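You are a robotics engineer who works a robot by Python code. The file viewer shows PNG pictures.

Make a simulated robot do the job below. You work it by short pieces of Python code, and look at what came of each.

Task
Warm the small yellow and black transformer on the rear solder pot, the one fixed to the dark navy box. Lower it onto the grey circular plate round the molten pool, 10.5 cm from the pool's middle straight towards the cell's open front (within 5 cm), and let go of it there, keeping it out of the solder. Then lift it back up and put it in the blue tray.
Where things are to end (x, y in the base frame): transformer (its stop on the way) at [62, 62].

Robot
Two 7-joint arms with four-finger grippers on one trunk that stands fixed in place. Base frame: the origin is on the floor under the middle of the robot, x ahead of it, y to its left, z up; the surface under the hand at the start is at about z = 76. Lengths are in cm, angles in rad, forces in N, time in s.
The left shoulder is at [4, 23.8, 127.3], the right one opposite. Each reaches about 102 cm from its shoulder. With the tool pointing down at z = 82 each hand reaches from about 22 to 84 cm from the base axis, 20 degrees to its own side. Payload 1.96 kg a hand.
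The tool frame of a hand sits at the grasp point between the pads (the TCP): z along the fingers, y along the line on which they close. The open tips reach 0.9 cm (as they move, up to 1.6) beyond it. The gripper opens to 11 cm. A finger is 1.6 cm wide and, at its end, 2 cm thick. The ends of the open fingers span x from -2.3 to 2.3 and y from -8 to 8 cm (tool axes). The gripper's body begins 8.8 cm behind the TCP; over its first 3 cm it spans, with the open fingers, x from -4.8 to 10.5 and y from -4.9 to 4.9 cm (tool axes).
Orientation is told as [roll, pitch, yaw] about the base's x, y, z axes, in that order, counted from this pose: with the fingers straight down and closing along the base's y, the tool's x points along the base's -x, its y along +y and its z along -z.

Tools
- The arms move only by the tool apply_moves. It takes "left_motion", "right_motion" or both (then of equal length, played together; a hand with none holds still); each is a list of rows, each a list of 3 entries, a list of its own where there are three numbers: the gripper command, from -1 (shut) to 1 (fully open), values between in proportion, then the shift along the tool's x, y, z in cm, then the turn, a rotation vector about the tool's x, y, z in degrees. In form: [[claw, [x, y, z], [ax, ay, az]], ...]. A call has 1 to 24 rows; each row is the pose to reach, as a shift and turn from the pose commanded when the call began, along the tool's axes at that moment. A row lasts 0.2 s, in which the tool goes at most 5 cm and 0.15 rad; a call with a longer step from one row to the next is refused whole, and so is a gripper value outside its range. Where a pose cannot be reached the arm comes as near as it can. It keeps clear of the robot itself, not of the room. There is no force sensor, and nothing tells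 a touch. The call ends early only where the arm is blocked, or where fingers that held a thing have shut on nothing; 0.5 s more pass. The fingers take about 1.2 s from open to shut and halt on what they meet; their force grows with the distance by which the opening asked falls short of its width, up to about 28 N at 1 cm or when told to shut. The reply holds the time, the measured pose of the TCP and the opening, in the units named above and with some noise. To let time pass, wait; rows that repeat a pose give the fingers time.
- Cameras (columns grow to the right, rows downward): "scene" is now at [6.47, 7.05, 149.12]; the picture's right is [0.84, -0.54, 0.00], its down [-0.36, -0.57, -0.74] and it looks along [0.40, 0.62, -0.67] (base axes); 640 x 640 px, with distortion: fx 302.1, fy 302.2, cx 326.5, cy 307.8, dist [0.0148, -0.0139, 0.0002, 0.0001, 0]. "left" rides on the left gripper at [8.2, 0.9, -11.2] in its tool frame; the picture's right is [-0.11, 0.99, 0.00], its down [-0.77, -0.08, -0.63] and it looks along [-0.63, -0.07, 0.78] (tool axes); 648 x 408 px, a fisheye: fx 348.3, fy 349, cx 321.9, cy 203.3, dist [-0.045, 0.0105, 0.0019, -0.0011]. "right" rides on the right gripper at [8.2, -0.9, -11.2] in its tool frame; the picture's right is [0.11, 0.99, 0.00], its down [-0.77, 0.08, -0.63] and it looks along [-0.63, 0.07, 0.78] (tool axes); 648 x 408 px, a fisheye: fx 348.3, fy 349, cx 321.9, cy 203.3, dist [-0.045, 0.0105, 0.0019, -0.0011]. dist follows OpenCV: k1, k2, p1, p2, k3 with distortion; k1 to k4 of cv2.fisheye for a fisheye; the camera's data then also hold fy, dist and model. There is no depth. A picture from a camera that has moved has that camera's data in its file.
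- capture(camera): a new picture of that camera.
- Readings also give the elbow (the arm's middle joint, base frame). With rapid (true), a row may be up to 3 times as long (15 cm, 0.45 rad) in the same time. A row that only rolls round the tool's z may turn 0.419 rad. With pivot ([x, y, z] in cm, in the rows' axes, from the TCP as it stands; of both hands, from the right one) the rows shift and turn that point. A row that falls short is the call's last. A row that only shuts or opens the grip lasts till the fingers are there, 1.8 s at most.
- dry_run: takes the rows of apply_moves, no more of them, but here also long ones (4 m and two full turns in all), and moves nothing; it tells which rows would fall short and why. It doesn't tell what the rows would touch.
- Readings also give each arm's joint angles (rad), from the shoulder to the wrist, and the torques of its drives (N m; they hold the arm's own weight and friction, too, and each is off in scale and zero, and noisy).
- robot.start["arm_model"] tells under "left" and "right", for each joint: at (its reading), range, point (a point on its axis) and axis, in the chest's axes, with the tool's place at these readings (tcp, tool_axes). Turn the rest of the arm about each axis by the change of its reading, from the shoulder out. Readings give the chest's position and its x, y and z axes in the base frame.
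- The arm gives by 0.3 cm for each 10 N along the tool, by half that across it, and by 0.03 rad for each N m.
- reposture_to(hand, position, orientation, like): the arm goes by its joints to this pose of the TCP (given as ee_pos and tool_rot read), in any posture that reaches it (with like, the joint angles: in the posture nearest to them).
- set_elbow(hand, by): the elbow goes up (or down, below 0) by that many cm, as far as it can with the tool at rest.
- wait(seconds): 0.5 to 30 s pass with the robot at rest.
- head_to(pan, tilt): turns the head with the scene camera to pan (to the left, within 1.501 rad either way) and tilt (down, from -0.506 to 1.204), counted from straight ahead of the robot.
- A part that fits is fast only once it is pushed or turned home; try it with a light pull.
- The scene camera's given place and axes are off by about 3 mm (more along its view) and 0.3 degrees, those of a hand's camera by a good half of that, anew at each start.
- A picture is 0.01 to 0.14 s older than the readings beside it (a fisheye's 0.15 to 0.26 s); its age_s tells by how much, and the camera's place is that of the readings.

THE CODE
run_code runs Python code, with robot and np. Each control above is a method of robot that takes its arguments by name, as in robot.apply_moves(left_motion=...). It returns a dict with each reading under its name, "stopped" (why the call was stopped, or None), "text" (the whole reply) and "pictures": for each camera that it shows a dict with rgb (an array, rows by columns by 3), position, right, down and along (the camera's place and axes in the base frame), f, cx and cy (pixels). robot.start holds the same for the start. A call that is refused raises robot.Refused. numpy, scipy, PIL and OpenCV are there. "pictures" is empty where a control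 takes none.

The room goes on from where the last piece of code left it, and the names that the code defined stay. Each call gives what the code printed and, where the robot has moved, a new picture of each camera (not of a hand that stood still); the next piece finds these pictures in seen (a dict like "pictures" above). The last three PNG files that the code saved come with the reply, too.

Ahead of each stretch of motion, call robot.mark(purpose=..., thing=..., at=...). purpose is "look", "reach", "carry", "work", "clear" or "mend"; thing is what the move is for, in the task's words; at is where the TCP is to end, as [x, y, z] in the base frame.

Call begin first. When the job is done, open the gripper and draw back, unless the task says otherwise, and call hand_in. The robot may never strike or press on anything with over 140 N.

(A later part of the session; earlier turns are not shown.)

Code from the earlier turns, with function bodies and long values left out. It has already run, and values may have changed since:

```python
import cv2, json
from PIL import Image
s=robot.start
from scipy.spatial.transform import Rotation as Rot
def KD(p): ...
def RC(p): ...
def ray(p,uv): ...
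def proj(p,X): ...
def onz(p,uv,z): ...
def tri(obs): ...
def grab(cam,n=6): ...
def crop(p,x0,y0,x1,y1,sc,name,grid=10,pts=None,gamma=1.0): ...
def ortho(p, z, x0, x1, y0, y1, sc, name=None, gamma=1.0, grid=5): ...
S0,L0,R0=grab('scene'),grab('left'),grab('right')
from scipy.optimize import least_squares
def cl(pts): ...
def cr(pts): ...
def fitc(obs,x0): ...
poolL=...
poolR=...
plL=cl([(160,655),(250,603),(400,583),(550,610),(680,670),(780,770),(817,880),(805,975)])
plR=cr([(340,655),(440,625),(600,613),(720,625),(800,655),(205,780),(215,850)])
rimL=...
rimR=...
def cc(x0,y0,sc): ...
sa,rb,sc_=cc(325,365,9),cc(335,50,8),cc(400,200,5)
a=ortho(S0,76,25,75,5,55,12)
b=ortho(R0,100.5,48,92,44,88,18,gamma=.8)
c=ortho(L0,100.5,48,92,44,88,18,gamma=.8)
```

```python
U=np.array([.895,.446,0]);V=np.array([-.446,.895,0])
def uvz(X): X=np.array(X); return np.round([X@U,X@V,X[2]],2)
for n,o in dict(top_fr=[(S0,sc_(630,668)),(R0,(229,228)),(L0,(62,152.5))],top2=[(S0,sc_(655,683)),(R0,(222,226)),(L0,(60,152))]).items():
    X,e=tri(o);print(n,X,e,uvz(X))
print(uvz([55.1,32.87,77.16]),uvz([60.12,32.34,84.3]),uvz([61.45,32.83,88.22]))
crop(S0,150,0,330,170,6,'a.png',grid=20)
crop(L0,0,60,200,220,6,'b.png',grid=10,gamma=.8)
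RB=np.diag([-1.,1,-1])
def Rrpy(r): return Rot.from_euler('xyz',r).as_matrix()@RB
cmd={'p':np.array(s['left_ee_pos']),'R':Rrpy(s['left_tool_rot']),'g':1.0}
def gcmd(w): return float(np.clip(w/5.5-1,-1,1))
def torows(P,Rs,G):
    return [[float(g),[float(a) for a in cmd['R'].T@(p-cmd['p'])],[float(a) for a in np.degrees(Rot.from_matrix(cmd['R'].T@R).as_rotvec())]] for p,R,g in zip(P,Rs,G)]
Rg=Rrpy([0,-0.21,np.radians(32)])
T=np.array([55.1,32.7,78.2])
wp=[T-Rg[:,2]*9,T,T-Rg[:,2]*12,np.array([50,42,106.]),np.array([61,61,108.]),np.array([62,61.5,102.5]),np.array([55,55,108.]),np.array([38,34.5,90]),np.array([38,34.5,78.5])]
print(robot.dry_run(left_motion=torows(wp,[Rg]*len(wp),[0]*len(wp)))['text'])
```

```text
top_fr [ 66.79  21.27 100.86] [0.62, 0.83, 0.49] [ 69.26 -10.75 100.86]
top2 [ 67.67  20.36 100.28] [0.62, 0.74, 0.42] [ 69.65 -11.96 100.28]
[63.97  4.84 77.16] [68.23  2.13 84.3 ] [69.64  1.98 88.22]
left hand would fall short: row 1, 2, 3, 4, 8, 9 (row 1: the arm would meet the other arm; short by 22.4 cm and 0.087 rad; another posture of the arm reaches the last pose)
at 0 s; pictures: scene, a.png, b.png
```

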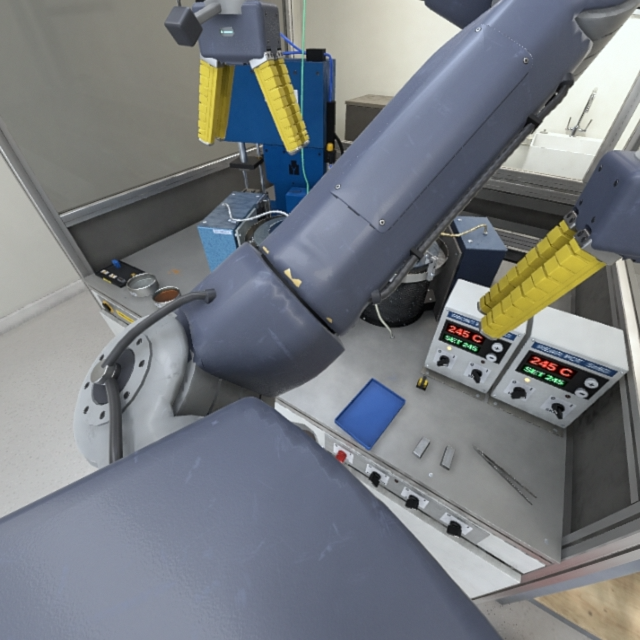

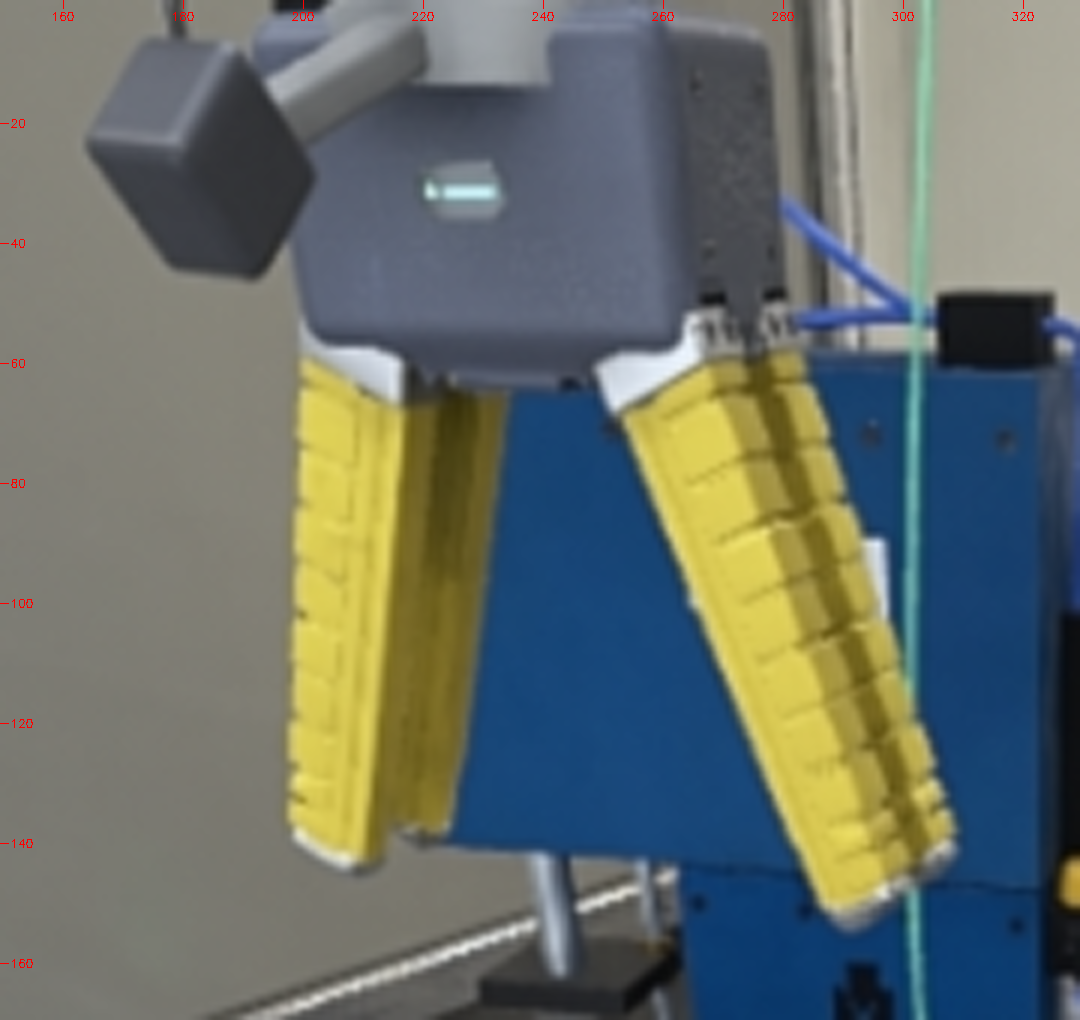

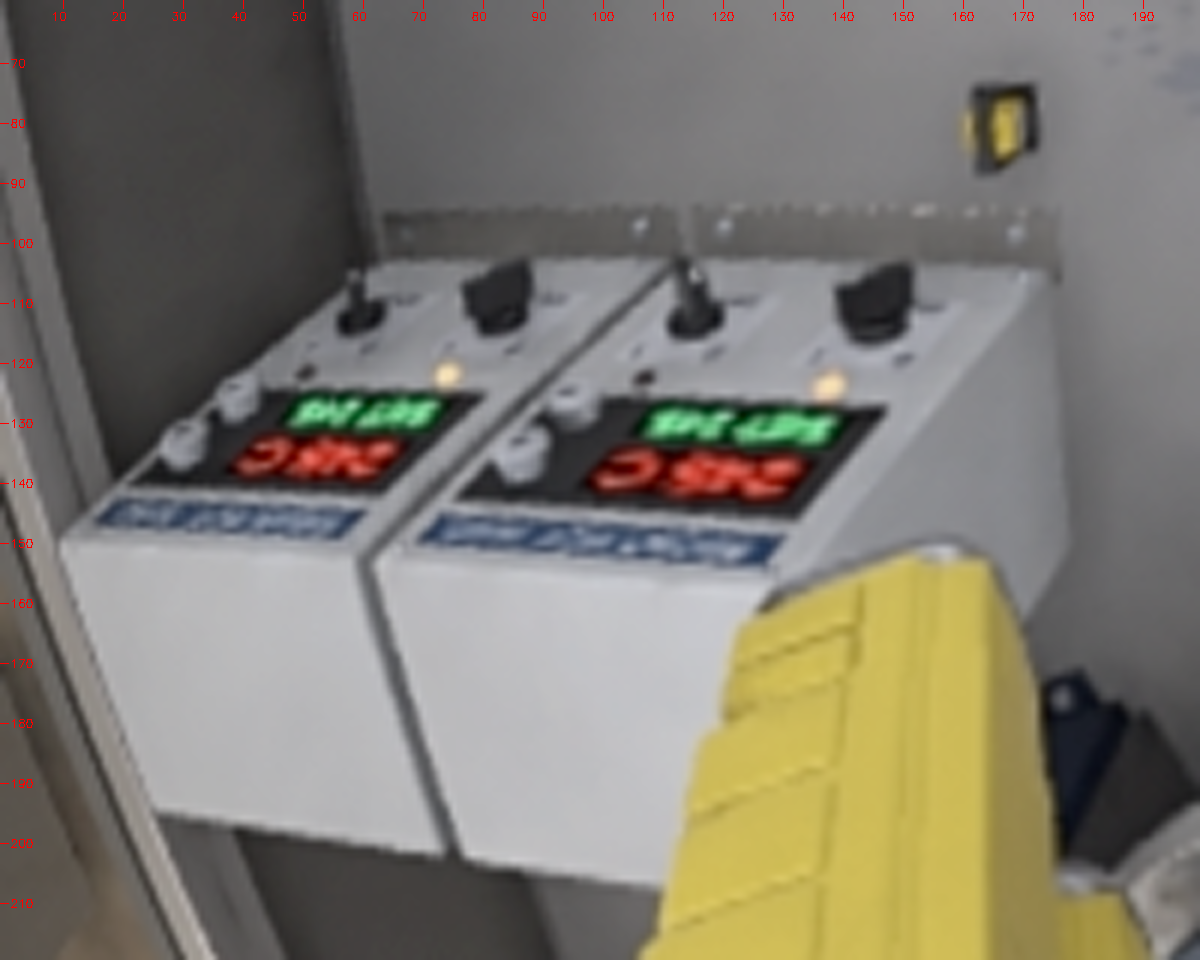

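```python
AM=s['arm_model'];CH=np.array([0,0,127.33])
def fk(q,h='left'):
    m=AM[h];R=np.eye(3);t=np.zeros(3);pts=[]
    for i in range(7):
        p=np.array(m['point'][i]);a=np.array(m['axis'][i]);a=a/np.linalg.norm(a)
        pts.append(R@p+t+CH)
        Ri=Rot.from_rotvec(a*(q[i]-m['at'][i])).as_matrix()
        t=t+R@(p-Ri@p);R=R@Ri
    return R@np.array(m['tcp'])+t+CH,R@np.array(m['tool_axes']).T,np.array(pts)
lo,hi=np.array(AM['left']['range']).T
def ik(p,R,q0,w=1e-3,fix=None):
    def f(q):
        P,Q,_=fk(q)
        e=np.r_[(P-p)/10,Rot.from_matrix(Q@R.T).as_rotvec()*3,w*(q-q0)]
        if fix is not None: e=np.r_[e,q[fix[0]]-fix[1]]
        return e
    o=least_squares(f,np.clip(q0,lo+1e-3,hi-1e-3),bounds=(lo,hi));return o.x,np.linalg.norm(o.fun[:6])
rng=np.random.default_rng(0)
np.set_printoptions(precision=2,suppress=True,linewidth=170)
for n,p in dict(pre=T-Rg[:,2]*12,pot=np.array([62,61.5,102.5]),tray=np.array([38,34.5,78.5])).items():
    print(n);sol=[]
    for k in range(40):
        q,e=ik(p,Rg,rng.uniform(lo,hi))
        if e<1e-2: sol.append(q)
    for q in sorted(sol,key=lambda q:(q[5]>0,q[2])): print(q,fk(q)[2][3],round(min((q-lo).min(),(hi-q).min()),2))
```

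```text
pre
[ 1.93  0.68 -2.57  2.03  1.47 -0.98  2.26] [ 38.28  50.29 137.05] 0.0
[ 1.5   0.92 -1.91  2.03  1.57 -1.52  2.23] [ 33.17  57.12 124.13] 0.48
[ 1.48  0.92 -1.89  2.03  1.57 -1.54  2.23] [ 33.01  57.22 123.67] 0.48
[ 1.23  0.94 -1.54  2.03  1.61 -1.76  2.23] [ 30.96  57.76 117.77] 0.48
[ 1.2   0.94 -1.51  2.03  1.61 -1.78  2.23] [ 30.78  57.75 117.23] 0.48
[ 1.01  0.92 -1.25  2.03  1.64 -1.95  2.24] [ 29.29  57.2  112.62] 0.48
[ 0.54  0.64 -0.52  2.03  1.84 -2.7   2.39] [25.13 49.02 97.52] 0.16
[ 0.5   0.59 -0.44  2.03  1.93 -2.86  2.47] [24.76 47.14 95.78] 0.0
[-1.15  2.57  0.43  2.03  1.43 -0.81  2.28] [ 39.73  46.79 140.21] 0.0
[-1.15  2.55  0.44  2.03  1.43 -0.83  2.28] [ 39.58  47.19 139.9 ] 0.0
[ 1.93  0.68 -2.57  2.03 -2.19  0.98 -1.41] [ 38.28  50.29 137.05] 0.0
[ 1.84  0.76 -2.42  2.03 -2.25  1.12 -1.51] [ 36.96  52.81 133.95] 0.15
[ 1.22  0.94 -1.53  2.03 -2.63  1.77 -2.  ] [ 30.88  57.75 117.52] 0.24
[ 1.03  0.93 -1.28  2.03 -2.76  1.93 -2.15] [ 29.46  57.3  113.13] 0.1
[ 0.58  0.7  -0.6   2.03  2.86  2.56 -2.87] [25.59 50.8  99.47] 0.0
[-1.15  2.57  0.43  2.03 -2.14  0.81 -1.28] [ 39.73  46.79 140.21] 0.0
[-1.15  2.57  0.43  2.03 -2.14  0.81 -1.28] [ 39.73  46.79 140.21] 0.0
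[-1.15  2.55  0.44  2.03 -2.14  0.83 -1.3 ] [ 39.58  47.19 139.9 ] 0.0
[ 0.52 -0.34  0.48  2.03  1.21  2.86  1.65] [27.62 10.59 92.17] 0.0
pot
[ 2.13  1.03 -2.57  1.41  2.11 -1.16  1.11] [ 26.11  60.84 137.87] 0.0
[ 1.79  1.16 -1.96  1.41  1.96 -1.48  1.25] [ 24.21  63.22 130.44] 0.6
[ 1.75  1.17 -1.91  1.41  1.95 -1.5   1.26] [ 24.13  63.3  129.87] 0.66
[ 1.65  1.18 -1.75  1.41  1.93 -1.57  1.28] [ 23.94  63.47 128.23] 0.81
[ 0.96  1.06 -0.66  1.41  1.8  -2.11  1.42] [ 24.72  61.38 115.92] 0.75
[ 0.89  1.01 -0.52  1.41  1.78 -2.21  1.44] [ 25.25  60.42 113.94] 0.65
[ 0.8   0.87 -0.23  1.41  1.75 -2.47  1.49] [ 27.1   57.26 109.48] 0.4
[-0.88  2.53 -0.16  1.41  2.86 -0.64  0.47] [ 33.86  49.64 147.62] 0.0
[-0.88  2.53 -0.16  1.41  2.86 -0.64  0.47] [ 33.85  49.65 147.62] 0.0
[-0.87  2.39  0.03  1.41  2.52 -0.76  0.75] [ 31.02  53.86 145.7 ] 0.17
[-1.13  2.04  0.81  1.41  2.04 -1.3   1.18] [ 25.09  62.18 134.7 ] 0.02
[ 1.05  0.16  0.83  1.41  0.4  -2.61  0.57] [ 42.68  33.2  107.69] 0.26
[ 1.1   0.12  0.91  1.41  0.22 -2.49  0.42] [ 43.73  31.69 109.19] 0.37
[ 1.27  0.02  1.2   1.41 -0.32 -2.14  0.02] [ 46.6   27.74 115.53] 0.42
[ 1.34 -0.    1.29  1.41 -0.47 -2.02 -0.09] [ 47.26  26.9  117.92] 0.4
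[ 2.13  0.31  2.57  1.41 -2.35 -0.69 -0.28] [ 40.76  39.   147.03] 0.0
[ 2.13  1.03 -2.57  1.41 -1.66  1.16 -2.67] [ 26.11  60.84 137.87] 0.0
[ 2.13  1.03 -2.57  1.41 -1.66  1.16 -2.67] [ 26.11  60.84 137.87] 0.0
[ 2.09  1.06 -2.48  1.41 -1.73  1.21 -2.67] [ 25.69  61.39 136.7 ] 0.08
[ 2.    1.1  -2.32  1.41 -1.84  1.31 -2.69] [ 25.05  62.22 134.56] 0.25
[ 0.79  0.84 -0.17  1.41  2.86  2.53  2.63] [ 27.66  56.33 108.53] 0.0
[ 0.79  0.84 -0.17  1.41  2.86  2.53  2.63] [ 27.66  56.33 108.53] 0.0
[ 0.78  0.74 -0.02  1.41  2.54  2.72  2.36] [ 29.36  53.56 106.29] 0.14
[-0.87  2.41  0.01  1.41 -0.97  0.75 -2.81] [ 31.39  53.32 146.03] 0.15
[0.96 0.25 0.67 1.41 1.4  2.86 1.5 ] [ 40.25  36.76 105.22] 0.0
[1.11 0.11 0.94 1.41 1.39 2.45 1.61] [ 44.1   31.17 109.79] 0.41
[ 1.41 -0.02  1.4   1.41  1.3   1.9   1.74] [ 47.81  26.26 120.68] 0.38
[ 1.49 -0.03  1.52  1.41  1.27  1.76  1.77] [ 48.19  25.9  123.82] 0.37
[ 1.49 -0.03  1.52  1.41  1.27  1.76  1.77] [ 48.19  25.9  123.83] 0.37
[ 1.69 -0.01  1.82  1.41  1.16  1.43  1.87] [ 48.07  26.67 131.77] 0.39
[1.79 0.03 1.97 1.41 1.09 1.26 1.94] [ 47.36  28.05 135.79] 0.43
tray
[ 1.58  0.87 -2.57  2.25  0.94 -1.17  2.66] [ 33.82  56.61 124.94] 0.0
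[ 1.29  1.04 -2.14  2.25  1.07 -1.39  2.47] [ 27.34  60.61 118.85] 0.26
[ 1.15  1.08 -1.95  2.25  1.11 -1.47  2.42] [ 25.07  61.36 116.51] 0.26
[ 0.32  1.01 -0.9   2.25  1.24 -1.89  2.19] [ 14.09  60.01 103.7 ] 0.26
[ 0.31  1.01 -0.89  2.25  1.24 -1.89  2.19] [ 13.93  59.92 103.49] 0.26
[ 0.19  0.94 -0.71  2.25  1.26 -1.99  2.14] [ 11.77  58.38 100.58] 0.26
[-0.06  0.55 -0.18  2.25  1.31 -2.42  1.93] [ 4.87 46.36 89.1 ] 0.26
[-0.06  0.07  0.2   2.25  1.15 -2.69  1.52] [ 4.63 27.77 83.13] 0.17
[ 0.04 -0.23  0.46  2.25  0.78 -2.57  0.98] [ 8.88 15.21 84.07] 0.17
[ 0.16 -0.4   0.66  2.25  0.5  -2.4   0.6 ] [13.08  8.39 86.73] 0.0
[ 0.16 -0.4   0.66  2.25  0.5  -2.4   0.6 ] [13.08  8.39 86.73] 0.0
[ 1.54 -0.4   2.49  2.25 -0.29 -1.1  -1.42] [ 45.41   8.39 123.23] 0.0
[ 1.54 -0.4   2.49  2.25 -0.29 -1.1  -1.42] [ 45.41   8.39 123.23] 0.0
[ 1.54 -0.4   2.49  2.25 -0.29 -1.1  -1.42] [ 45.41   8.39 123.23] 0.0
[ 1.58  0.87 -2.57  2.25 -2.84  1.17 -1.12] [ 33.82  56.61 124.94] 0.0
[ 1.52  0.93 -2.46  2.25 -2.84  1.23 -1.22] [ 32.03  58.   123.34] 0.02
[ 1.29  1.04 -2.14  2.25 -2.86  1.39 -1.46] [ 27.32  60.62 118.83] 0.0
[ 1.27  1.05 -2.11  2.25 -2.86  1.4  -1.48] [ 26.89  60.79 118.39] 0.0
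[ 1.27  1.05 -2.11  2.25 -2.86  1.4  -1.48] [ 26.89  60.79 118.39] 0.0
[ 1.27  1.05 -2.11  2.25 -2.86  1.4  -1.48] [ 26.89  60.79 118.39] 0.0
[ 0.01  0.75 -0.4   2.25  2.86  2.22 -2.69] [ 7.48 53.04 94.1 ] 0.0
[ 0.01  0.75 -0.4   2.25  2.86  2.22 -2.69] [ 7.48 53.04 94.1 ] 0.0
[ 0.01  0.75 -0.4   2.25  2.86  2.22 -2.69] [ 7.48 53.04 94.1 ] 0.0
[ 0.16 -0.4   0.66  2.25  1.83  2.4   1.93] [13.08  8.39 86.73] 0.0
[ 1.54 -0.4   2.49  2.25  2.26  1.1   1.13] [ 45.41   8.39 123.23] 0.0
[ 1.58 -0.34  2.57  2.25  2.32  1.04  1.05] [ 46.39  10.88 125.1 ] 0.0
at 0 s; pictures: none, as the robot has not moved
```

```python
def RT(tilt,yaw): return Rrpy([0,-np.radians(tilt),np.radians(yaw)])
def fam(p,R,q3s=(-.3,0,.2,.4,.6,.8,1.,1.3)):
    for q3 in q3s:
        q,e=ik(np.array(p,float),R,np.array([.6,0,q3,1.8,2.,2.2,2.]),fix=(2,q3))
        if e<5e-3 and abs(q[2]-q3)<.01: print('   ',q,fk(q)[2][3],round(min((q-lo).min(),(hi-q).min()),2))
for n,p,R in [('grasp15',T,RT(15,32)),('pre15',T-RT(15,32)[:,2]*7,RT(15,32)),('pre25',T-RT(15,32)[:,2]*10,RT(25,32)),('mid',[50,42,106],RT(35,32)),('abovepot',[61,61,107],RT(18,30)),('pot',[62,61.5,102.5],RT(15,27)),('tray',[40,35,78.5],RT(15,25)),('trayup',[42,36,86],RT(20,25))]:
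    print(n);fam(p,R)
r=robot.dry_run(left_motion=torows([np.array([40,50,110.])],[RT(40,35)],[0]));print({k:v for k,v in r.items() if k!='pictures'})
```

```text
grasp15
    [0.27 0.15 0.   1.83 2.25 2.38 2.78] [18.69 30.39 85.97] 0.22
    [ 0.29 -0.04  0.2   1.83  2.07  2.34  2.56] [19.55 22.57 85.78] 0.36
    [ 0.34 -0.22  0.4   1.83  1.96  2.23  2.41] [21.38 15.42 87.37] 0.18
    [ 0.42 -0.37  0.6   1.83  1.9   2.08  2.3 ] [23.77  9.63 90.22] 0.03
pre15
    [ 0.36  0.44 -0.3   1.98  2.38  2.67  2.97] [21.25 41.98 90.69] 0.03
    [ 0.34 -0.07  0.2   1.98  1.66  2.78  2.15] [21.62 21.35 86.68] 0.08
    [ 0.4  -0.27  0.4   1.98  1.65  2.54  2.09] [23.44 13.47 88.81] 0.14
pre25
    [ 0.32  0.41 -0.3   2.12  2.18  2.68  2.92] [19.88 40.7  89.48] 0.08
    [0.27 0.08 0.   2.12 1.84 2.7  2.45] [18.9  27.47 85.69] 0.17
    [ 0.29 -0.15  0.2   2.12  1.77  2.51  2.3 ] [19.73 17.86 86.26] 0.25
    [ 0.36 -0.36  0.4   2.12  1.77  2.29  2.21] [21.53  9.62 89.12] 0.05
mid
    [ 0.87 -0.39  0.8   2.37  1.38  2.5   1.39] [ 37.33   9.1  101.99] 0.01
abovepot
    [0.77 0.78 0.   1.56 2.5  2.8  2.31] [ 28.31  54.79 106.85] 0.06
    [1.06 0.15 0.8  1.56 1.33 2.73 1.4 ] [ 42.97  32.58 107.97] 0.13
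    [1.19 0.04 1.   1.56 1.36 2.4  1.5 ] [ 45.56  28.48 112.46] 0.44
    [ 1.4  -0.05  1.3   1.56  1.34  2.    1.59] [ 47.86  24.68 120.58] 0.35
pot
    [0.74 0.75 0.   1.46 2.65 2.61 2.39] [ 28.29  53.96 105.61] 0.21
    [1.01 0.17 0.8  1.46 1.49 2.63 1.5 ] [ 41.73  33.73 106.17] 0.23
    [1.13 0.08 1.   1.46 1.45 2.37 1.54] [ 44.46  29.95 110.14] 0.48
    [ 1.33 -0.01  1.3   1.46  1.39  2.    1.6 ] [ 47.21  26.39 117.56] 0.39
tray
    [-0.07  0.34  0.    2.23  2.43  2.44  2.81] [ 4.21 38.61 85.48] 0.2
    [-0.05  0.09  0.2   2.23  2.17  2.52  2.4 ] [ 5.12 28.28 83.19] 0.29
    [ 0.02 -0.15  0.4   2.23  2.01  2.48  2.11] [ 8.12 18.51 83.46] 0.25
    [ 0.13 -0.34  0.6   2.23  1.95  2.36  1.92] [12.26 10.82 85.71] 0.06
trayup
    [0.03 0.4  0.   2.34 2.2  2.76 2.58] [ 8.65 41.1  86.71] 0.1
    [ 0.14 -0.12  0.4   2.34  1.65  2.85  1.75] [13.13 19.6  84.11] 0.01
    [ 0.25 -0.33  0.6   2.34  1.69  2.61  1.66] [17.26 11.36 86.86] 0.07
{'stopped': None, 'text': 'left hand would fall short: row 1 (row 1: joint 4 at its end (1 is at the shoulder); short by 7.7 cm and 0.175 rad; no clear posture reaches the last pose from here; it does with the tool turned by [-0.227, 0.07, -0.122] rad about the base axes)', 'left hand would fall short': 'row 1 (row 1: joint 4 at its end (1 is at the shoulder); short by 7.7 cm and 0.175 rad; no clear posture reaches the last pose from here; it does with the tool turned by [-0.227, 0.07, -0.122] rad about the base axes)'}
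at 0 s; pictures: scene
```

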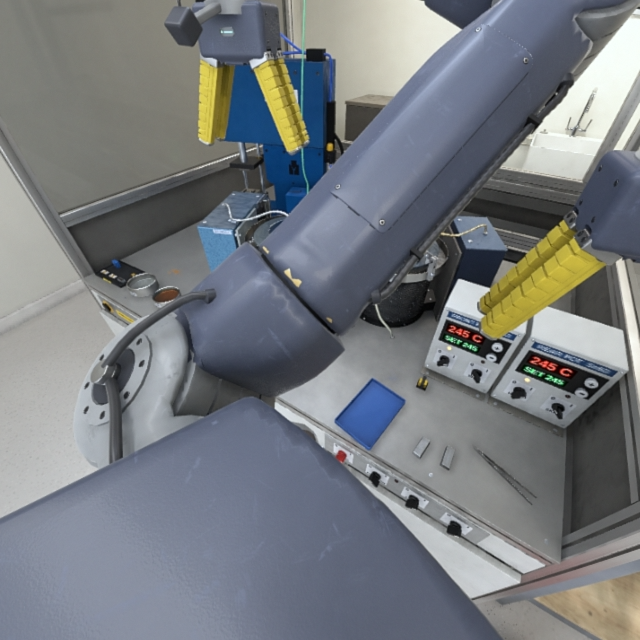

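```python
q0=np.array(AM['left']['at'])
def sim(qa,qb,show=False):
    A,B=fk(qa)[0],fk(qb)[0];dev=0
    for t in np.linspace(0,1,11):
        P,R,pts=fk(qa+(qb-qa)*t);u=np.clip((P-A)@(B-A)/((B-A)@(B-A)),0,1);d=np.linalg.norm(P-A-u*(B-A));dev=max(dev,d)
        if show: print('  ',round(t,1),'tcp',P,'z',R[:,2],'elb',pts[3],'wr',pts[5],round(d,1))
    return round(dev,1)
for p in ([45,32,104],[50,30,90]):
  for seed in ([1.3,.93,-1.6,2,1.6,-1.7,2.2],[.6,.7,-.7,2,1.7,-2.4,2.3],[1.3,.93,-1.6,2,-2.6,1.7,-2],[.3,0,.2,2,1.7,2.5,2.3]):
    q,e=ik(np.array(p,float),RT(15,32),np.array(seed),fix=(2,seed[2]));print(p,q,round(e,3));sim(q0,q,True)
print('front pot',onz(L0,(406,230),100.5))
```

```text
0.38 -0.26 -0.89] elb [ 31.79  55.38 113.12] wr [ 40.56  29.75 134.49] 13.8
   1.0 tcp [ 45.    32.15 103.94] z [ 0.22  0.13 -0.97] elb [ 27.51  57.89 111.31] wr [ 39.94  29.23 125.95] 0.0
[45, 32, 104] [ 1.56  1.08 -1.6   2.38 -2.51  1.99 -1.93] 0.0
   0.0 tcp [ 24.07  54.38 137.67] z [-0.  0. -1.] elb [ 41.31  25.92 151.27] wr [ 24.08  54.37 160.45] 0.0
   0.1 tcp [ 13.46  50.62 141.56] z [-0.23 -0.04 -0.97] elb [ 41.85  30.2  149.6 ] wr [ 18.77  51.63 163.69] 11.9
   0.2 tcp [  7.18  42.81 145.71] z [-0.38 -0.18 -0.91] elb [ 42.05  34.26 147.65] wr [ 15.94  46.86 166.35] 22.0
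   0.3 tcp [  6.27  33.03 148.81] z [-0.42 -0.35 -0.84] elb [ 41.92  38.12 145.43] wr [ 15.88  40.95 167.89] 29.9
   0.4 tcp [ 10.46  23.61 149.63] z [-0.35 -0.5  -0.8 ] elb [ 41.43  41.81 142.98] wr [ 18.43  34.9  167.75] 35.7
   0.5 tcp [ 18.35  16.57 147.4 ] z [-0.2  -0.57 -0.79] elb [ 40.56  45.37 140.33] wr [ 23.   29.6 165.5] 38.5
   0.6 tcp [ 27.83  13.17 141.98] z [-0.04 -0.55 -0.83] elb [ 39.23  48.82 137.55] wr [ 28.64  25.77 160.95] 37.1
   0.7 tcp [ 36.69  13.75 133.89] z [ 0.11 -0.44 -0.89] elb [ 37.36  52.15 134.7 ] wr [ 34.21  23.84 154.16] 31.7
   0.8 tcp [ 43.11  17.83 124.09] z [ 0.2  -0.27 -0.94] elb [ 34.89  55.37 131.89] wr [ 38.56  23.9  145.57] 23.0
   0.9 tcp [ 46.    24.34 113.77] z [ 0.23 -0.06 -0.97] elb [ 31.76  58.4  129.25] wr [ 40.7   25.74 135.88] 12.1
   1.0 tcp [ 45.  32. 104.] z [ 0.22  0.14 -0.97] elb [ 27.96  61.18 126.92] wr [ 40.01  28.87 126.  ] 0.0
[45, 32, 104] [ 0.6  -0.4   0.45  2.34  0.93  2.86  1.36] 0.78
   0.0 tcp [ 24.07  54.38 137.67] z [-0.  0. -1.] elb [ 41.31  25.92 151.27] wr [ 24.08  54.37 160.45] 0.0
   0.1 tcp [ 27.99  53.84 135.82] z [-0.01  0.1  -1.  ] elb [ 44.45  24.11 145.59] wr [ 28.14  51.64 158.5 ] 2.5
   0.2 tcp [ 31.81  53.22 133.52] z [-0.01  0.19 -0.98] elb [ 46.66  22.3  139.48] wr [ 31.96  48.86 155.88] 4.8
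   0.3 tcp [ 35.46  52.39 130.76] z [ 0.    0.28 -0.96] elb [ 47.87  20.47 133.1 ] wr [ 35.41  46.04 152.64] 6.7
   0.4 tcp [ 38.88  51.27 127.54] z [ 0.02  0.35 -0.94] elb [ 48.07  18.65 126.63] wr [ 38.36  43.2  148.84] 8.1
   0.5 tcp [ 41.96  49.74 123.86] z [ 0.06  0.41 -0.91] elb [ 47.24  16.83 120.23] wr [ 40.7   40.38 144.59] 8.9
   0.6 tcp [ 44.6   47.73 119.73] z [ 0.1   0.45 -0.89] elb [ 45.43  15.01 114.08] wr [ 42.34  37.58 140.  ] 9.0
   0.7 tcp [ 46.64  45.18 115.22] z [ 0.15  0.45 -0.88] elb [ 42.68  13.2  108.34] wr [ 43.23  34.83 135.22] 8.2
   0.8 tcp [ 47.95  42.08 110.42] z [ 0.2   0.44 -0.88] elb [ 39.09  11.4  103.16] wr [ 43.35  32.15 130.4 ] 6.5
   0.9 tcp [ 48.4   38.42 105.48] z [ 0.25  0.39 -0.89] elb [34.76  9.62 98.67] wr [ 42.71  29.56 125.68] 3.8
   1.0 tcp [ 47.89  34.25 100.6 ] z [ 0.29  0.31 -0.9 ] elb [29.84  7.86 94.97] wr [ 41.35  27.09 121.21] 0.0
[50, 30, 90] [ 1.24  0.95 -1.6   2.16  1.55 -1.8   2.39] 0.0
   0.0 tcp [ 24.07  54.38 137.67] z [-0.  0. -1.] elb [ 41.31  25.92 151.27] wr [ 24.08  54.37 160.45] 0.0
   0.1 tcp [ 13.02  57.99 143.44] z [-0.34  0.28 -0.9 ] elb [ 42.62  29.64 148.41] wr [ 20.83  51.49 163.83] 13.0
   0.2 tcp [  4.15  56.7  153.85] z [-0.7   0.44 -0.56] elb [ 43.52  33.15 145.24] wr [ 20.1   46.69 166.67] 25.8
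   0.3 tcp [  0.96  49.23 166.83] z [-0.93  0.37 -0.06] elb [ 43.99  36.5  141.83] wr [ 22.07  40.75 168.13] 37.6
   0.4 tcp [  6.23  36.31 177.84] z [-0.89  0.08  0.46] elb [ 43.99  39.72 138.2 ] wr [ 26.42  34.55 167.44] 47.5
   0.5 tcp [ 19.87  21.18 181.39] z [-0.55 -0.34  0.76] elb [ 43.46  42.85 134.43] wr [ 32.38  28.93 163.99] 55.1
   0.6 tcp [ 38.04   8.59 173.68] z [-0.03 -0.7   0.71] elb [ 42.34  45.93 130.62] wr [ 38.82  24.63 157.53] 59.9
   0.7 tcp [ 54.29   2.79 155.03] z [ 0.43 -0.85  0.3 ] elb [ 40.56  48.99 126.88] wr [ 44.43  22.17 148.24] 58.8
   0.8 tcp [ 62.63   5.66 130.24] z [ 0.64 -0.71 -0.29] elb [ 38.06  52.01 123.38] wr [ 47.94  21.79 136.79] 45.7
   0.9 tcp [ 60.53  15.92 106.56] z [ 0.54 -0.33 -0.78] elb [ 34.83  54.97 120.3 ] wr [ 48.33  23.46 124.25] 24.0
   1.0 tcp [50. 30. 90.] z [ 0.22  0.14 -0.97] elb [ 30.92  57.82 117.85] wr [ 45.01  26.87 112.  ] 0.0
[50, 30, 90] [ 0.58  0.75 -0.7   2.16  1.75 -2.54  2.45] 0.0
   0.0 tcp [ 24.07  54.38 137.67] z [-0.  0. -1.] elb [ 41.31  25.92 151.27] wr [ 24.08  54.37 160.45] 0.0
   0.1 tcp [ 14.81  59.08 140.87] z [-0.42  0.26 -0.87] elb [ 44.08  28.96 145.68] wr [ 24.44  53.07 160.62] 10.9
   0.2 tcp [  8.59  61.   150.35] z [-0.77  0.45 -0.46] elb [ 45.86  31.89 139.68] wr [ 26.09  50.76 160.74] 21.1
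   0.3 tcp [  9.05  58.09 163.46] z [-0.88  0.46  0.14] elb [ 46.58  34.72 133.47] wr [ 29.05  47.68 160.21] 30.1
   0.4 tcp [ 18.07  49.89 174.57] z [-0.66  0.25  0.71] elb [ 46.23  37.46 127.25] wr [ 33.1   44.1  158.45] 37.6
   0.5 tcp [ 33.84  38.19 177.32] z [-0.17 -0.09  0.98] elb [ 44.83  40.11 121.21] wr [ 37.76  40.3  154.98] 43.9
   0.6 tcp [ 50.89  26.59 168.12] z [ 0.37 -0.44  0.82] elb [ 42.41  42.68 115.55] wr [ 42.36  36.56 149.51] 49.2
   0.7 tcp [ 62.68  18.96 148.55] z [ 0.73 -0.62  0.29] elb [ 39.06  45.18 110.46] wr [ 46.09  33.14 142.03] 48.5
   0.8 tcp [ 65.3   17.61 124.74] z [ 0.75 -0.56 -0.36] elb [ 34.9   47.61 106.13] wr [ 48.19  30.28 132.84] 36.5
   0.9 tcp [ 59.58  22.19 103.87] z [ 0.51 -0.26 -0.82] elb [ 30.07  49.98 102.72] wr [ 47.97  28.15 122.55] 18.2
   1.0 tcp [50. 30. 90.] z [ 0.22  0.14 -0.97] elb [ 24.79  52.29 100.36] wr [ 45.01  26.87 112.  ] 0.0
[50, 30, 90] [ 1.24  0.95 -1.6   2.16 -2.72  1.8  -1.88] 0.0
   0.0 tcp [ 24.07  54.38 137.67] z [-0.  0. -1.] elb [ 41.31  25.92 151.27] wr [ 24.08  54.37 160.45] 0.0
   0.1 tcp [ 13.81  50.47 142.18] z [-0.31 -0.05 -0.95] elb [ 42.62  29.64 148.41] wr [ 20.83  51.49 163.83] 11.9
   0.2 tcp [  8.33  42.18 147.69] z [-0.52 -0.2  -0.83] elb [ 43.52  33.15 145.24] wr [ 20.1   46.69 166.66] 22.3
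   0.3 tcp [  8.87  31.5  152.04] z [-0.58 -0.41 -0.71] elb [ 43.99  36.5  141.83] wr [ 22.07  40.75 168.13] 31.0
   0.4 tcp [ 15.07  20.9  153.17] z [-0.5  -0.6  -0.63] elb [ 43.99  39.71 138.2 ] wr [ 26.42  34.55 167.44] 38.0
   0.5 tcp [ 25.1   12.71 149.75] z [-0.32 -0.71 -0.63] elb [ 43.46  42.85 134.43] wr [ 32.37  28.93 163.99] 42.7
   0.6 tcp [ 36.3    8.52 141.62] z [-0.11 -0.71 -0.7 ] elb [ 42.34  45.93 130.62] wr [ 38.81  24.63 157.53] 42.8
   0.7 tcp [ 45.94   8.91 129.78] z [ 0.07 -0.58 -0.81] elb [ 40.56  48.99 126.88] wr [ 44.43  22.17 148.24] 37.7
   0.8 tcp [ 51.94  13.46 115.97] z [ 0.18 -0.37 -0.91] elb [ 38.06  52.01 123.38] wr [ 47.94  21.79 136.79] 27.9
   0.9 tcp [ 53.31  20.99 102.16] z [ 0.22 -0.11 -0.97] elb [ 34.83  54.97 120.3 ] wr [ 48.33  23.46 124.25] 14.8
   1.0 tcp [50. 30. 90.] z [ 0.22  0.14 -0.97] elb [ 30.92  57.82 117.85] wr [ 45.01  26.87 112.  ] 0.0
[50, 30, 90] [ 0.39 -0.31  0.34  2.16  1.27  2.86  1.75] 0.106
   0.0 tcp [ 24.07  54.38 137.67] z [-0.  0. -1.] elb [ 41.31  25.92 151.27] wr [ 24.08  54.37 160.45] 0.0
   0.1 tcp [ 28.75  54.78 135.91] z [-0.01  0.13 -0.99] elb [ 44.82  24.48 144.74] wr [ 28.97  51.87 158.5 ] 3.8
   0.2 tcp [ 33.46  54.91 133.59] z [-0.01  0.25 -0.97] elb [ 47.14  23.02 137.7 ] wr [ 33.7   49.24 155.65] 7.4
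   0.3 tcp [ 38.14  54.58 130.61] z [ 0.    0.35 -0.94] elb [ 48.22  21.56 130.35] wr [ 38.06  46.51 151.91] 10.5
   0.4 tcp [ 42.63  53.61 126.85] z [ 0.03  0.44 -0.9 ] elb [ 48.    20.08 122.94] wr [ 41.85  43.69 147.34] 13.1
   0.5 tcp [ 46.73  51.85 122.21] z [ 0.08  0.48 -0.87] elb [ 46.5   18.6  115.69] wr [ 44.9   40.8  142.05] 14.7
   0.6 tcp [ 50.12  49.19 116.68] z [ 0.14  0.5  -0.86] elb [ 43.77  17.12 108.82] wr [ 47.03  37.86 136.2 ] 15.2
   0.7 tcp [ 52.47  45.6  110.36] z [ 0.19  0.47 -0.86] elb [ 39.9   15.63 102.57] wr [ 48.13  34.89 129.99] 14.1
   0.8 tcp [ 53.42  41.08 103.46] z [ 0.23  0.4  -0.89] elb [35.02 14.15 97.11] wr [ 48.14  31.91 123.63] 11.2
   0.9 tcp [52.72 35.72 96.35] z [ 0.25  0.3  -0.92] elb [29.3  12.67 92.62] wr [ 47.04  28.93 117.34] 6.5
   1.0 tcp [50.19 29.66 89.53] z [ 0.23  0.16 -0.96] elb [22.92 11.19 89.23] wr [ 44.86  25.99 111.37] 0.0
front pot [ 46.33  88.93 100.5 ]
at 0 s; pictures: none, as the robot has not moved
```

```python
def W(u,v,z): return u*U+v*V+np.array([0,0,z])
def RTS(tilt,side,yaw): # tilt: fingers point forward; side: fingers point left
    return Rot.from_euler('z',yaw,degrees=True).as_matrix()@Rot.from_rotvec(np.radians([side,-tilt,0])).as_matrix()@RB
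def best(p,R,seed=None):
    b=(-9,None)
    for q3 in np.arange(0,1.7,.1):
        q,e=ik(np.array(p,float),R,np.array([.3+q3*.8,-.1,q3,2.,1.5,2.3,1.8]),fix=(2,q3))
        m=min((q-lo).min(),(hi-q).min()) if e<5e-3 else -e
        if m>b[0]: b=(round(m,2),q)
    return b
for n,p in [('a',[36,52,124]),('b',[44,46,108]),('c',[49,38,94]),('pre',W(60.5,4.8,86))]:
    for t,sd in [(15,0),(30,0),(15,20),(30,20),(45,0)]:
        m,q=best(p,RTS(t,sd,33));print(n,t,sd,m,q,fk(q)[2][3])
```

```text
a 15 0 0.26 [ 1.71 -0.14  1.1   2.24  0.53  2.36  0.72] [ 47.58  20.54 135.05]
a 30 0 0.1 [ 2.23 -0.27  1.6   2.41  1.16  1.43  1.08] [ 38.41  15.08 153.96]
a 15 20 0.24 [ 1.41 -0.16  0.8   2.27  0.55  2.39  0.77] [ 47.86  19.09 122.47]
a 30 20 0.07 [ 1.57 -0.33  1.    2.44  1.03  1.91  1.  ] [ 46.81  12.26 129.03]
a 45 0 -0.19 [ 2.22 -0.25  1.6   2.51  1.41  1.53  0.84] [ 38.95  16.19 153.59]
b 15 0 0.08 [ 1.23 -0.32  1.1   2.28  0.83  2.57  0.92] [ 44.91  12.62 114.3 ]
b 30 0 0.07 [ 1.07 -0.32  1.    2.44  1.04  2.69  0.9 ] [ 42.38  12.51 108.15]
b 15 20 0.11 [ 0.92 -0.29  0.7   2.24  0.74  2.61  1.1 ] [ 39.82  13.09 103.44]
b 30 20 0.12 [ 0.78 -0.28  0.6   2.39  1.06  2.52  1.29] [36.21 13.32 98.67]
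b 45 0 -0.19 [ 0.31  0.92 -0.01  2.51  2.39  2.86  2.9 ] [ 15.28  58.96 102.68]
c 15 0 -0.01 [ 0.69 -0.4   0.79  2.18  1.21  2.68  1.43] [32.43  8.69 96.8 ]
c 30 0 0.17 [ 0.36 -0.17  0.4   2.31  1.59  2.69  1.89] [22.23 17.76 87.32]
c 15 20 0.1 [ 0.52 -0.28  0.4   2.08  0.96  2.76  1.58] [27.95 12.71 91.66]
c 30 20 0.23 [ 0.34 -0.17  0.2   2.2   1.32  2.53  2.  ] [21.78 16.84 87.28]
c 45 0 0.13 [0.12 0.25 0.   2.39 2.09 2.33 2.8 ] [12.34 34.92 85.18]
pre 15 0 0.11 [ 0.39 -0.29  0.4   2.04  1.56  2.62  2.01] [22.97 12.47 88.85]
pre 30 0 0.33 [ 0.19 -0.08  0.1   2.15  1.96  2.32  2.59] [15.53 20.82 84.58]
pre 15 20 0.14 [ 0.38 -0.26  0.2   1.9   1.22  2.63  2.07] [23.12 13.19 88.72]
pre 30 20 0.25 [ 0.24 -0.15 -0.    2.    1.5   2.37  2.48] [17.8  17.28 85.66]
pre 45 0 0.13 [ 0.06 -0.17  0.1   2.19  2.13  1.77  2.87] [ 9.78 16.62 83.92]
at 0 s; pictures: none, as the robot has not moved
```

```python
from scipy.interpolate import CubicSpline, PchipInterpolator
def dry(keys):
    return robot.dry_run(left_motion=torows([np.array(k[0],float) for k in keys],[k[1] for k in keys],[0]*len(keys)))['text']
app=[([37,53,123],RTS(15,8,37)),([46,47,107],RTS(26,14,34)),([50.5,39,94],RTS(30,9,32)),(W(60.5,4.8,85.5),RTS(26,0,32))]
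gr=[(T,RTS(16,0,32))]
car=[(W(61.5,6,85),RTS(26,2,32)),(W(62.5,14,94),RTS(32,8,32)),(W(68,24,104),RTS(30,6,30)),(W(79,27,107),RTS(20,0,28)),([62,61.5,102.5],RTS(16,0,27))]
back=[(W(80,27,107),RTS(20,0,28)),(W(68,24,104),RTS(30,6,30)),(W(58,17,90),RTS(32,8,28)),([40,35,78.5],RTS(16,0,25))]
print(dry(app));print(dry(app+gr+car+back))
print('dross box',tri([(L0,(302.5,87)),(R0,(445.5,190.5))]),tri([(L0,(273.5,152.5)),(R0,(420.5,249.5))]))
```

```text
every row is in reach
every row is in reach
dross box (array([41.79, 60.98, 74.83]), [0.06, 0.06]) (array([53.29, 61.78, 86.58]), [0.2, 0.2])
at 0 s; pictures: scene
```

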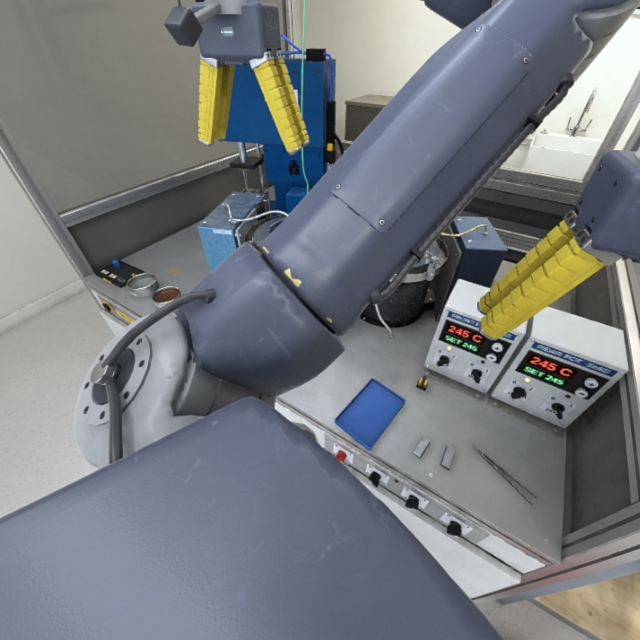

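```python
def path(keys,n=None,g=None,step=4.0,ramp=.2,gspan=(0,1)):
    P=np.array([cmd['p']]+[np.array(k[0],float) for k in keys])
    Q=np.array([np.zeros(3)]+[Rot.from_matrix(cmd['R'].T@k[1]).as_rotvec() for k in keys])
    d=np.r_[0,np.cumsum(np.maximum(np.linalg.norm(np.diff(P,axis=0),axis=1),33*np.linalg.norm(np.diff(Q,axis=0),axis=1)))]
    f=PchipInterpolator(d,np.c_[P,Q])
    if n is None: n=int(np.ceil(d[-1]/step/(1-ramp)))
    tt=np.linspace(0,1,1001);v=np.minimum(1,np.minimum(tt,1-tt)/ramp);S=np.cumsum(v);S/=S[-1]
    X=f(np.interp(np.arange(1,n+1)/n,tt,S)*d[-1])
    g=cmd['g'] if g is None else g
    G=cmd['g']+(g-cmd['g'])*np.clip((np.arange(1,n+1)/n-gspan[0])/(gspan[1]-gspan[0]),0,1)
    return list(X[:,:3]),[cmd['R']@Rot.from_rotvec(x).as_matrix() for x in X[:,3:]],list(G)
def run(P,Rs,G,check=True):
    rows=torows(P,Rs,G)
    if check:
        t=robot.dry_run(left_motion=rows)['text']
        if 'every row' not in t: print('NOT RUN',t);return None
    r=robot.apply_moves(left_motion=rows)
    cmd.update(p=np.array(P[-1]),R=Rs[-1],g=G[-1])
    print('stopped',r['stopped'],'| cmd',cmd['p'],Rot.from_matrix(cmd['R']@RB).as_euler('xyz').round(3).tolist())
    print('\n'.join(l for l in r['text'].split('\n') if not l.startswith(('right','chest'))))
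    return r
pl=path(app,g=gcmd(6),step=4.0,gspan=(.2,.8));print(len(pl[0]))
robot.mark(purpose='reach',thing='transformer',at=[float(x) for x in pl[0][-1]])
r=run(*pl)
```

```text
21
stopped None | cmd [52.01 31.28 85.5 ] [0.0, -0.454, 0.559]
clock: 5.1
left_ee_pos: [52.06, 30.92, 85.43]
left_tool_rot: [-0.004, -0.449, 0.563]
left_gripper_width: 6.04
left_joint angles: [0.232, -0.168, 0.204, 2.122, 1.885, 2.365, 2.421]
left_joint torques: [19.23, -0.36, -2.07, 5.77, -0.19, -0.23, -0.01]
left_elbow: [17.03, 16.95, 85.33]
left joints allow a turn about the tool's z of: [6.283, 0.0]
head pan, tilt: [1.005, 0.738]
at 5 s; pictures: scene, left
```

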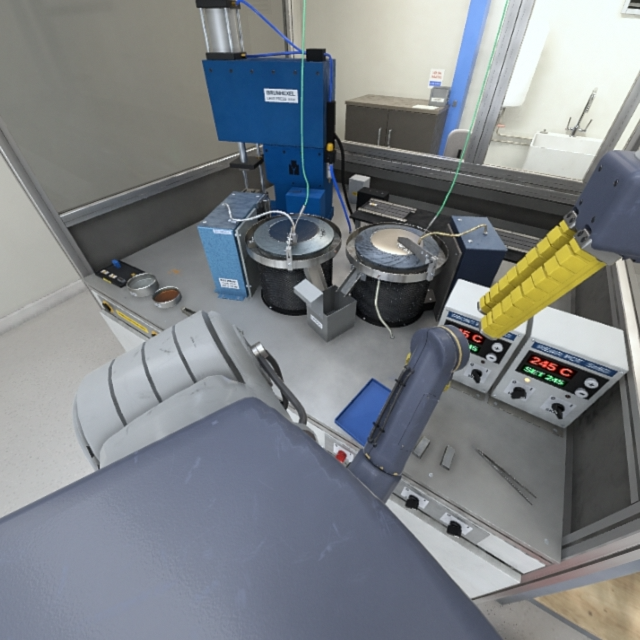

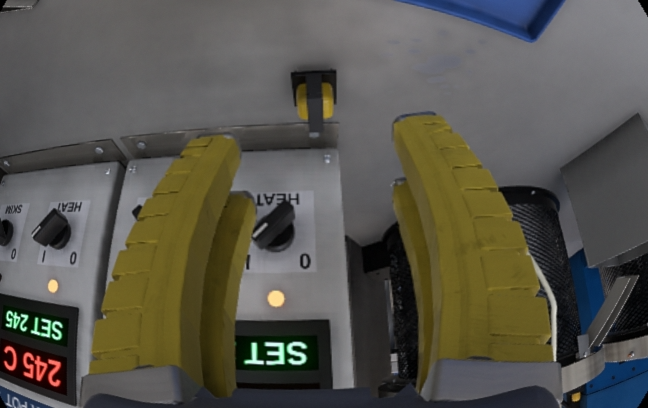

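```python
S1,L1=grab('scene'),grab('left')
def meas(n=6):
    rs=[robot.capture(camera='left') for i in range(n)]
    return np.mean([r['left_ee_pos'] for r in rs],0),np.mean([r['left_tool_rot'] for r in rs],0).round(4).tolist(),np.mean([r['left_gripper_width'] for r in rs])
try: print(meas())
except Exception as e: print(e)
print(L1['position'])
crop(L1,275,55,355,150,10,'a.png',gamma=.6)
crop(S1,335,205,465,300,10,'b.png',gamma=.8)
crop(L1,170,95,470,260,4,'c.png',gamma=.7,grid=20)
```

```text
'left_ee_pos'
[41.14 25.29 91.96]
at 5 s; pictures: a.png, b.png, c.png
```

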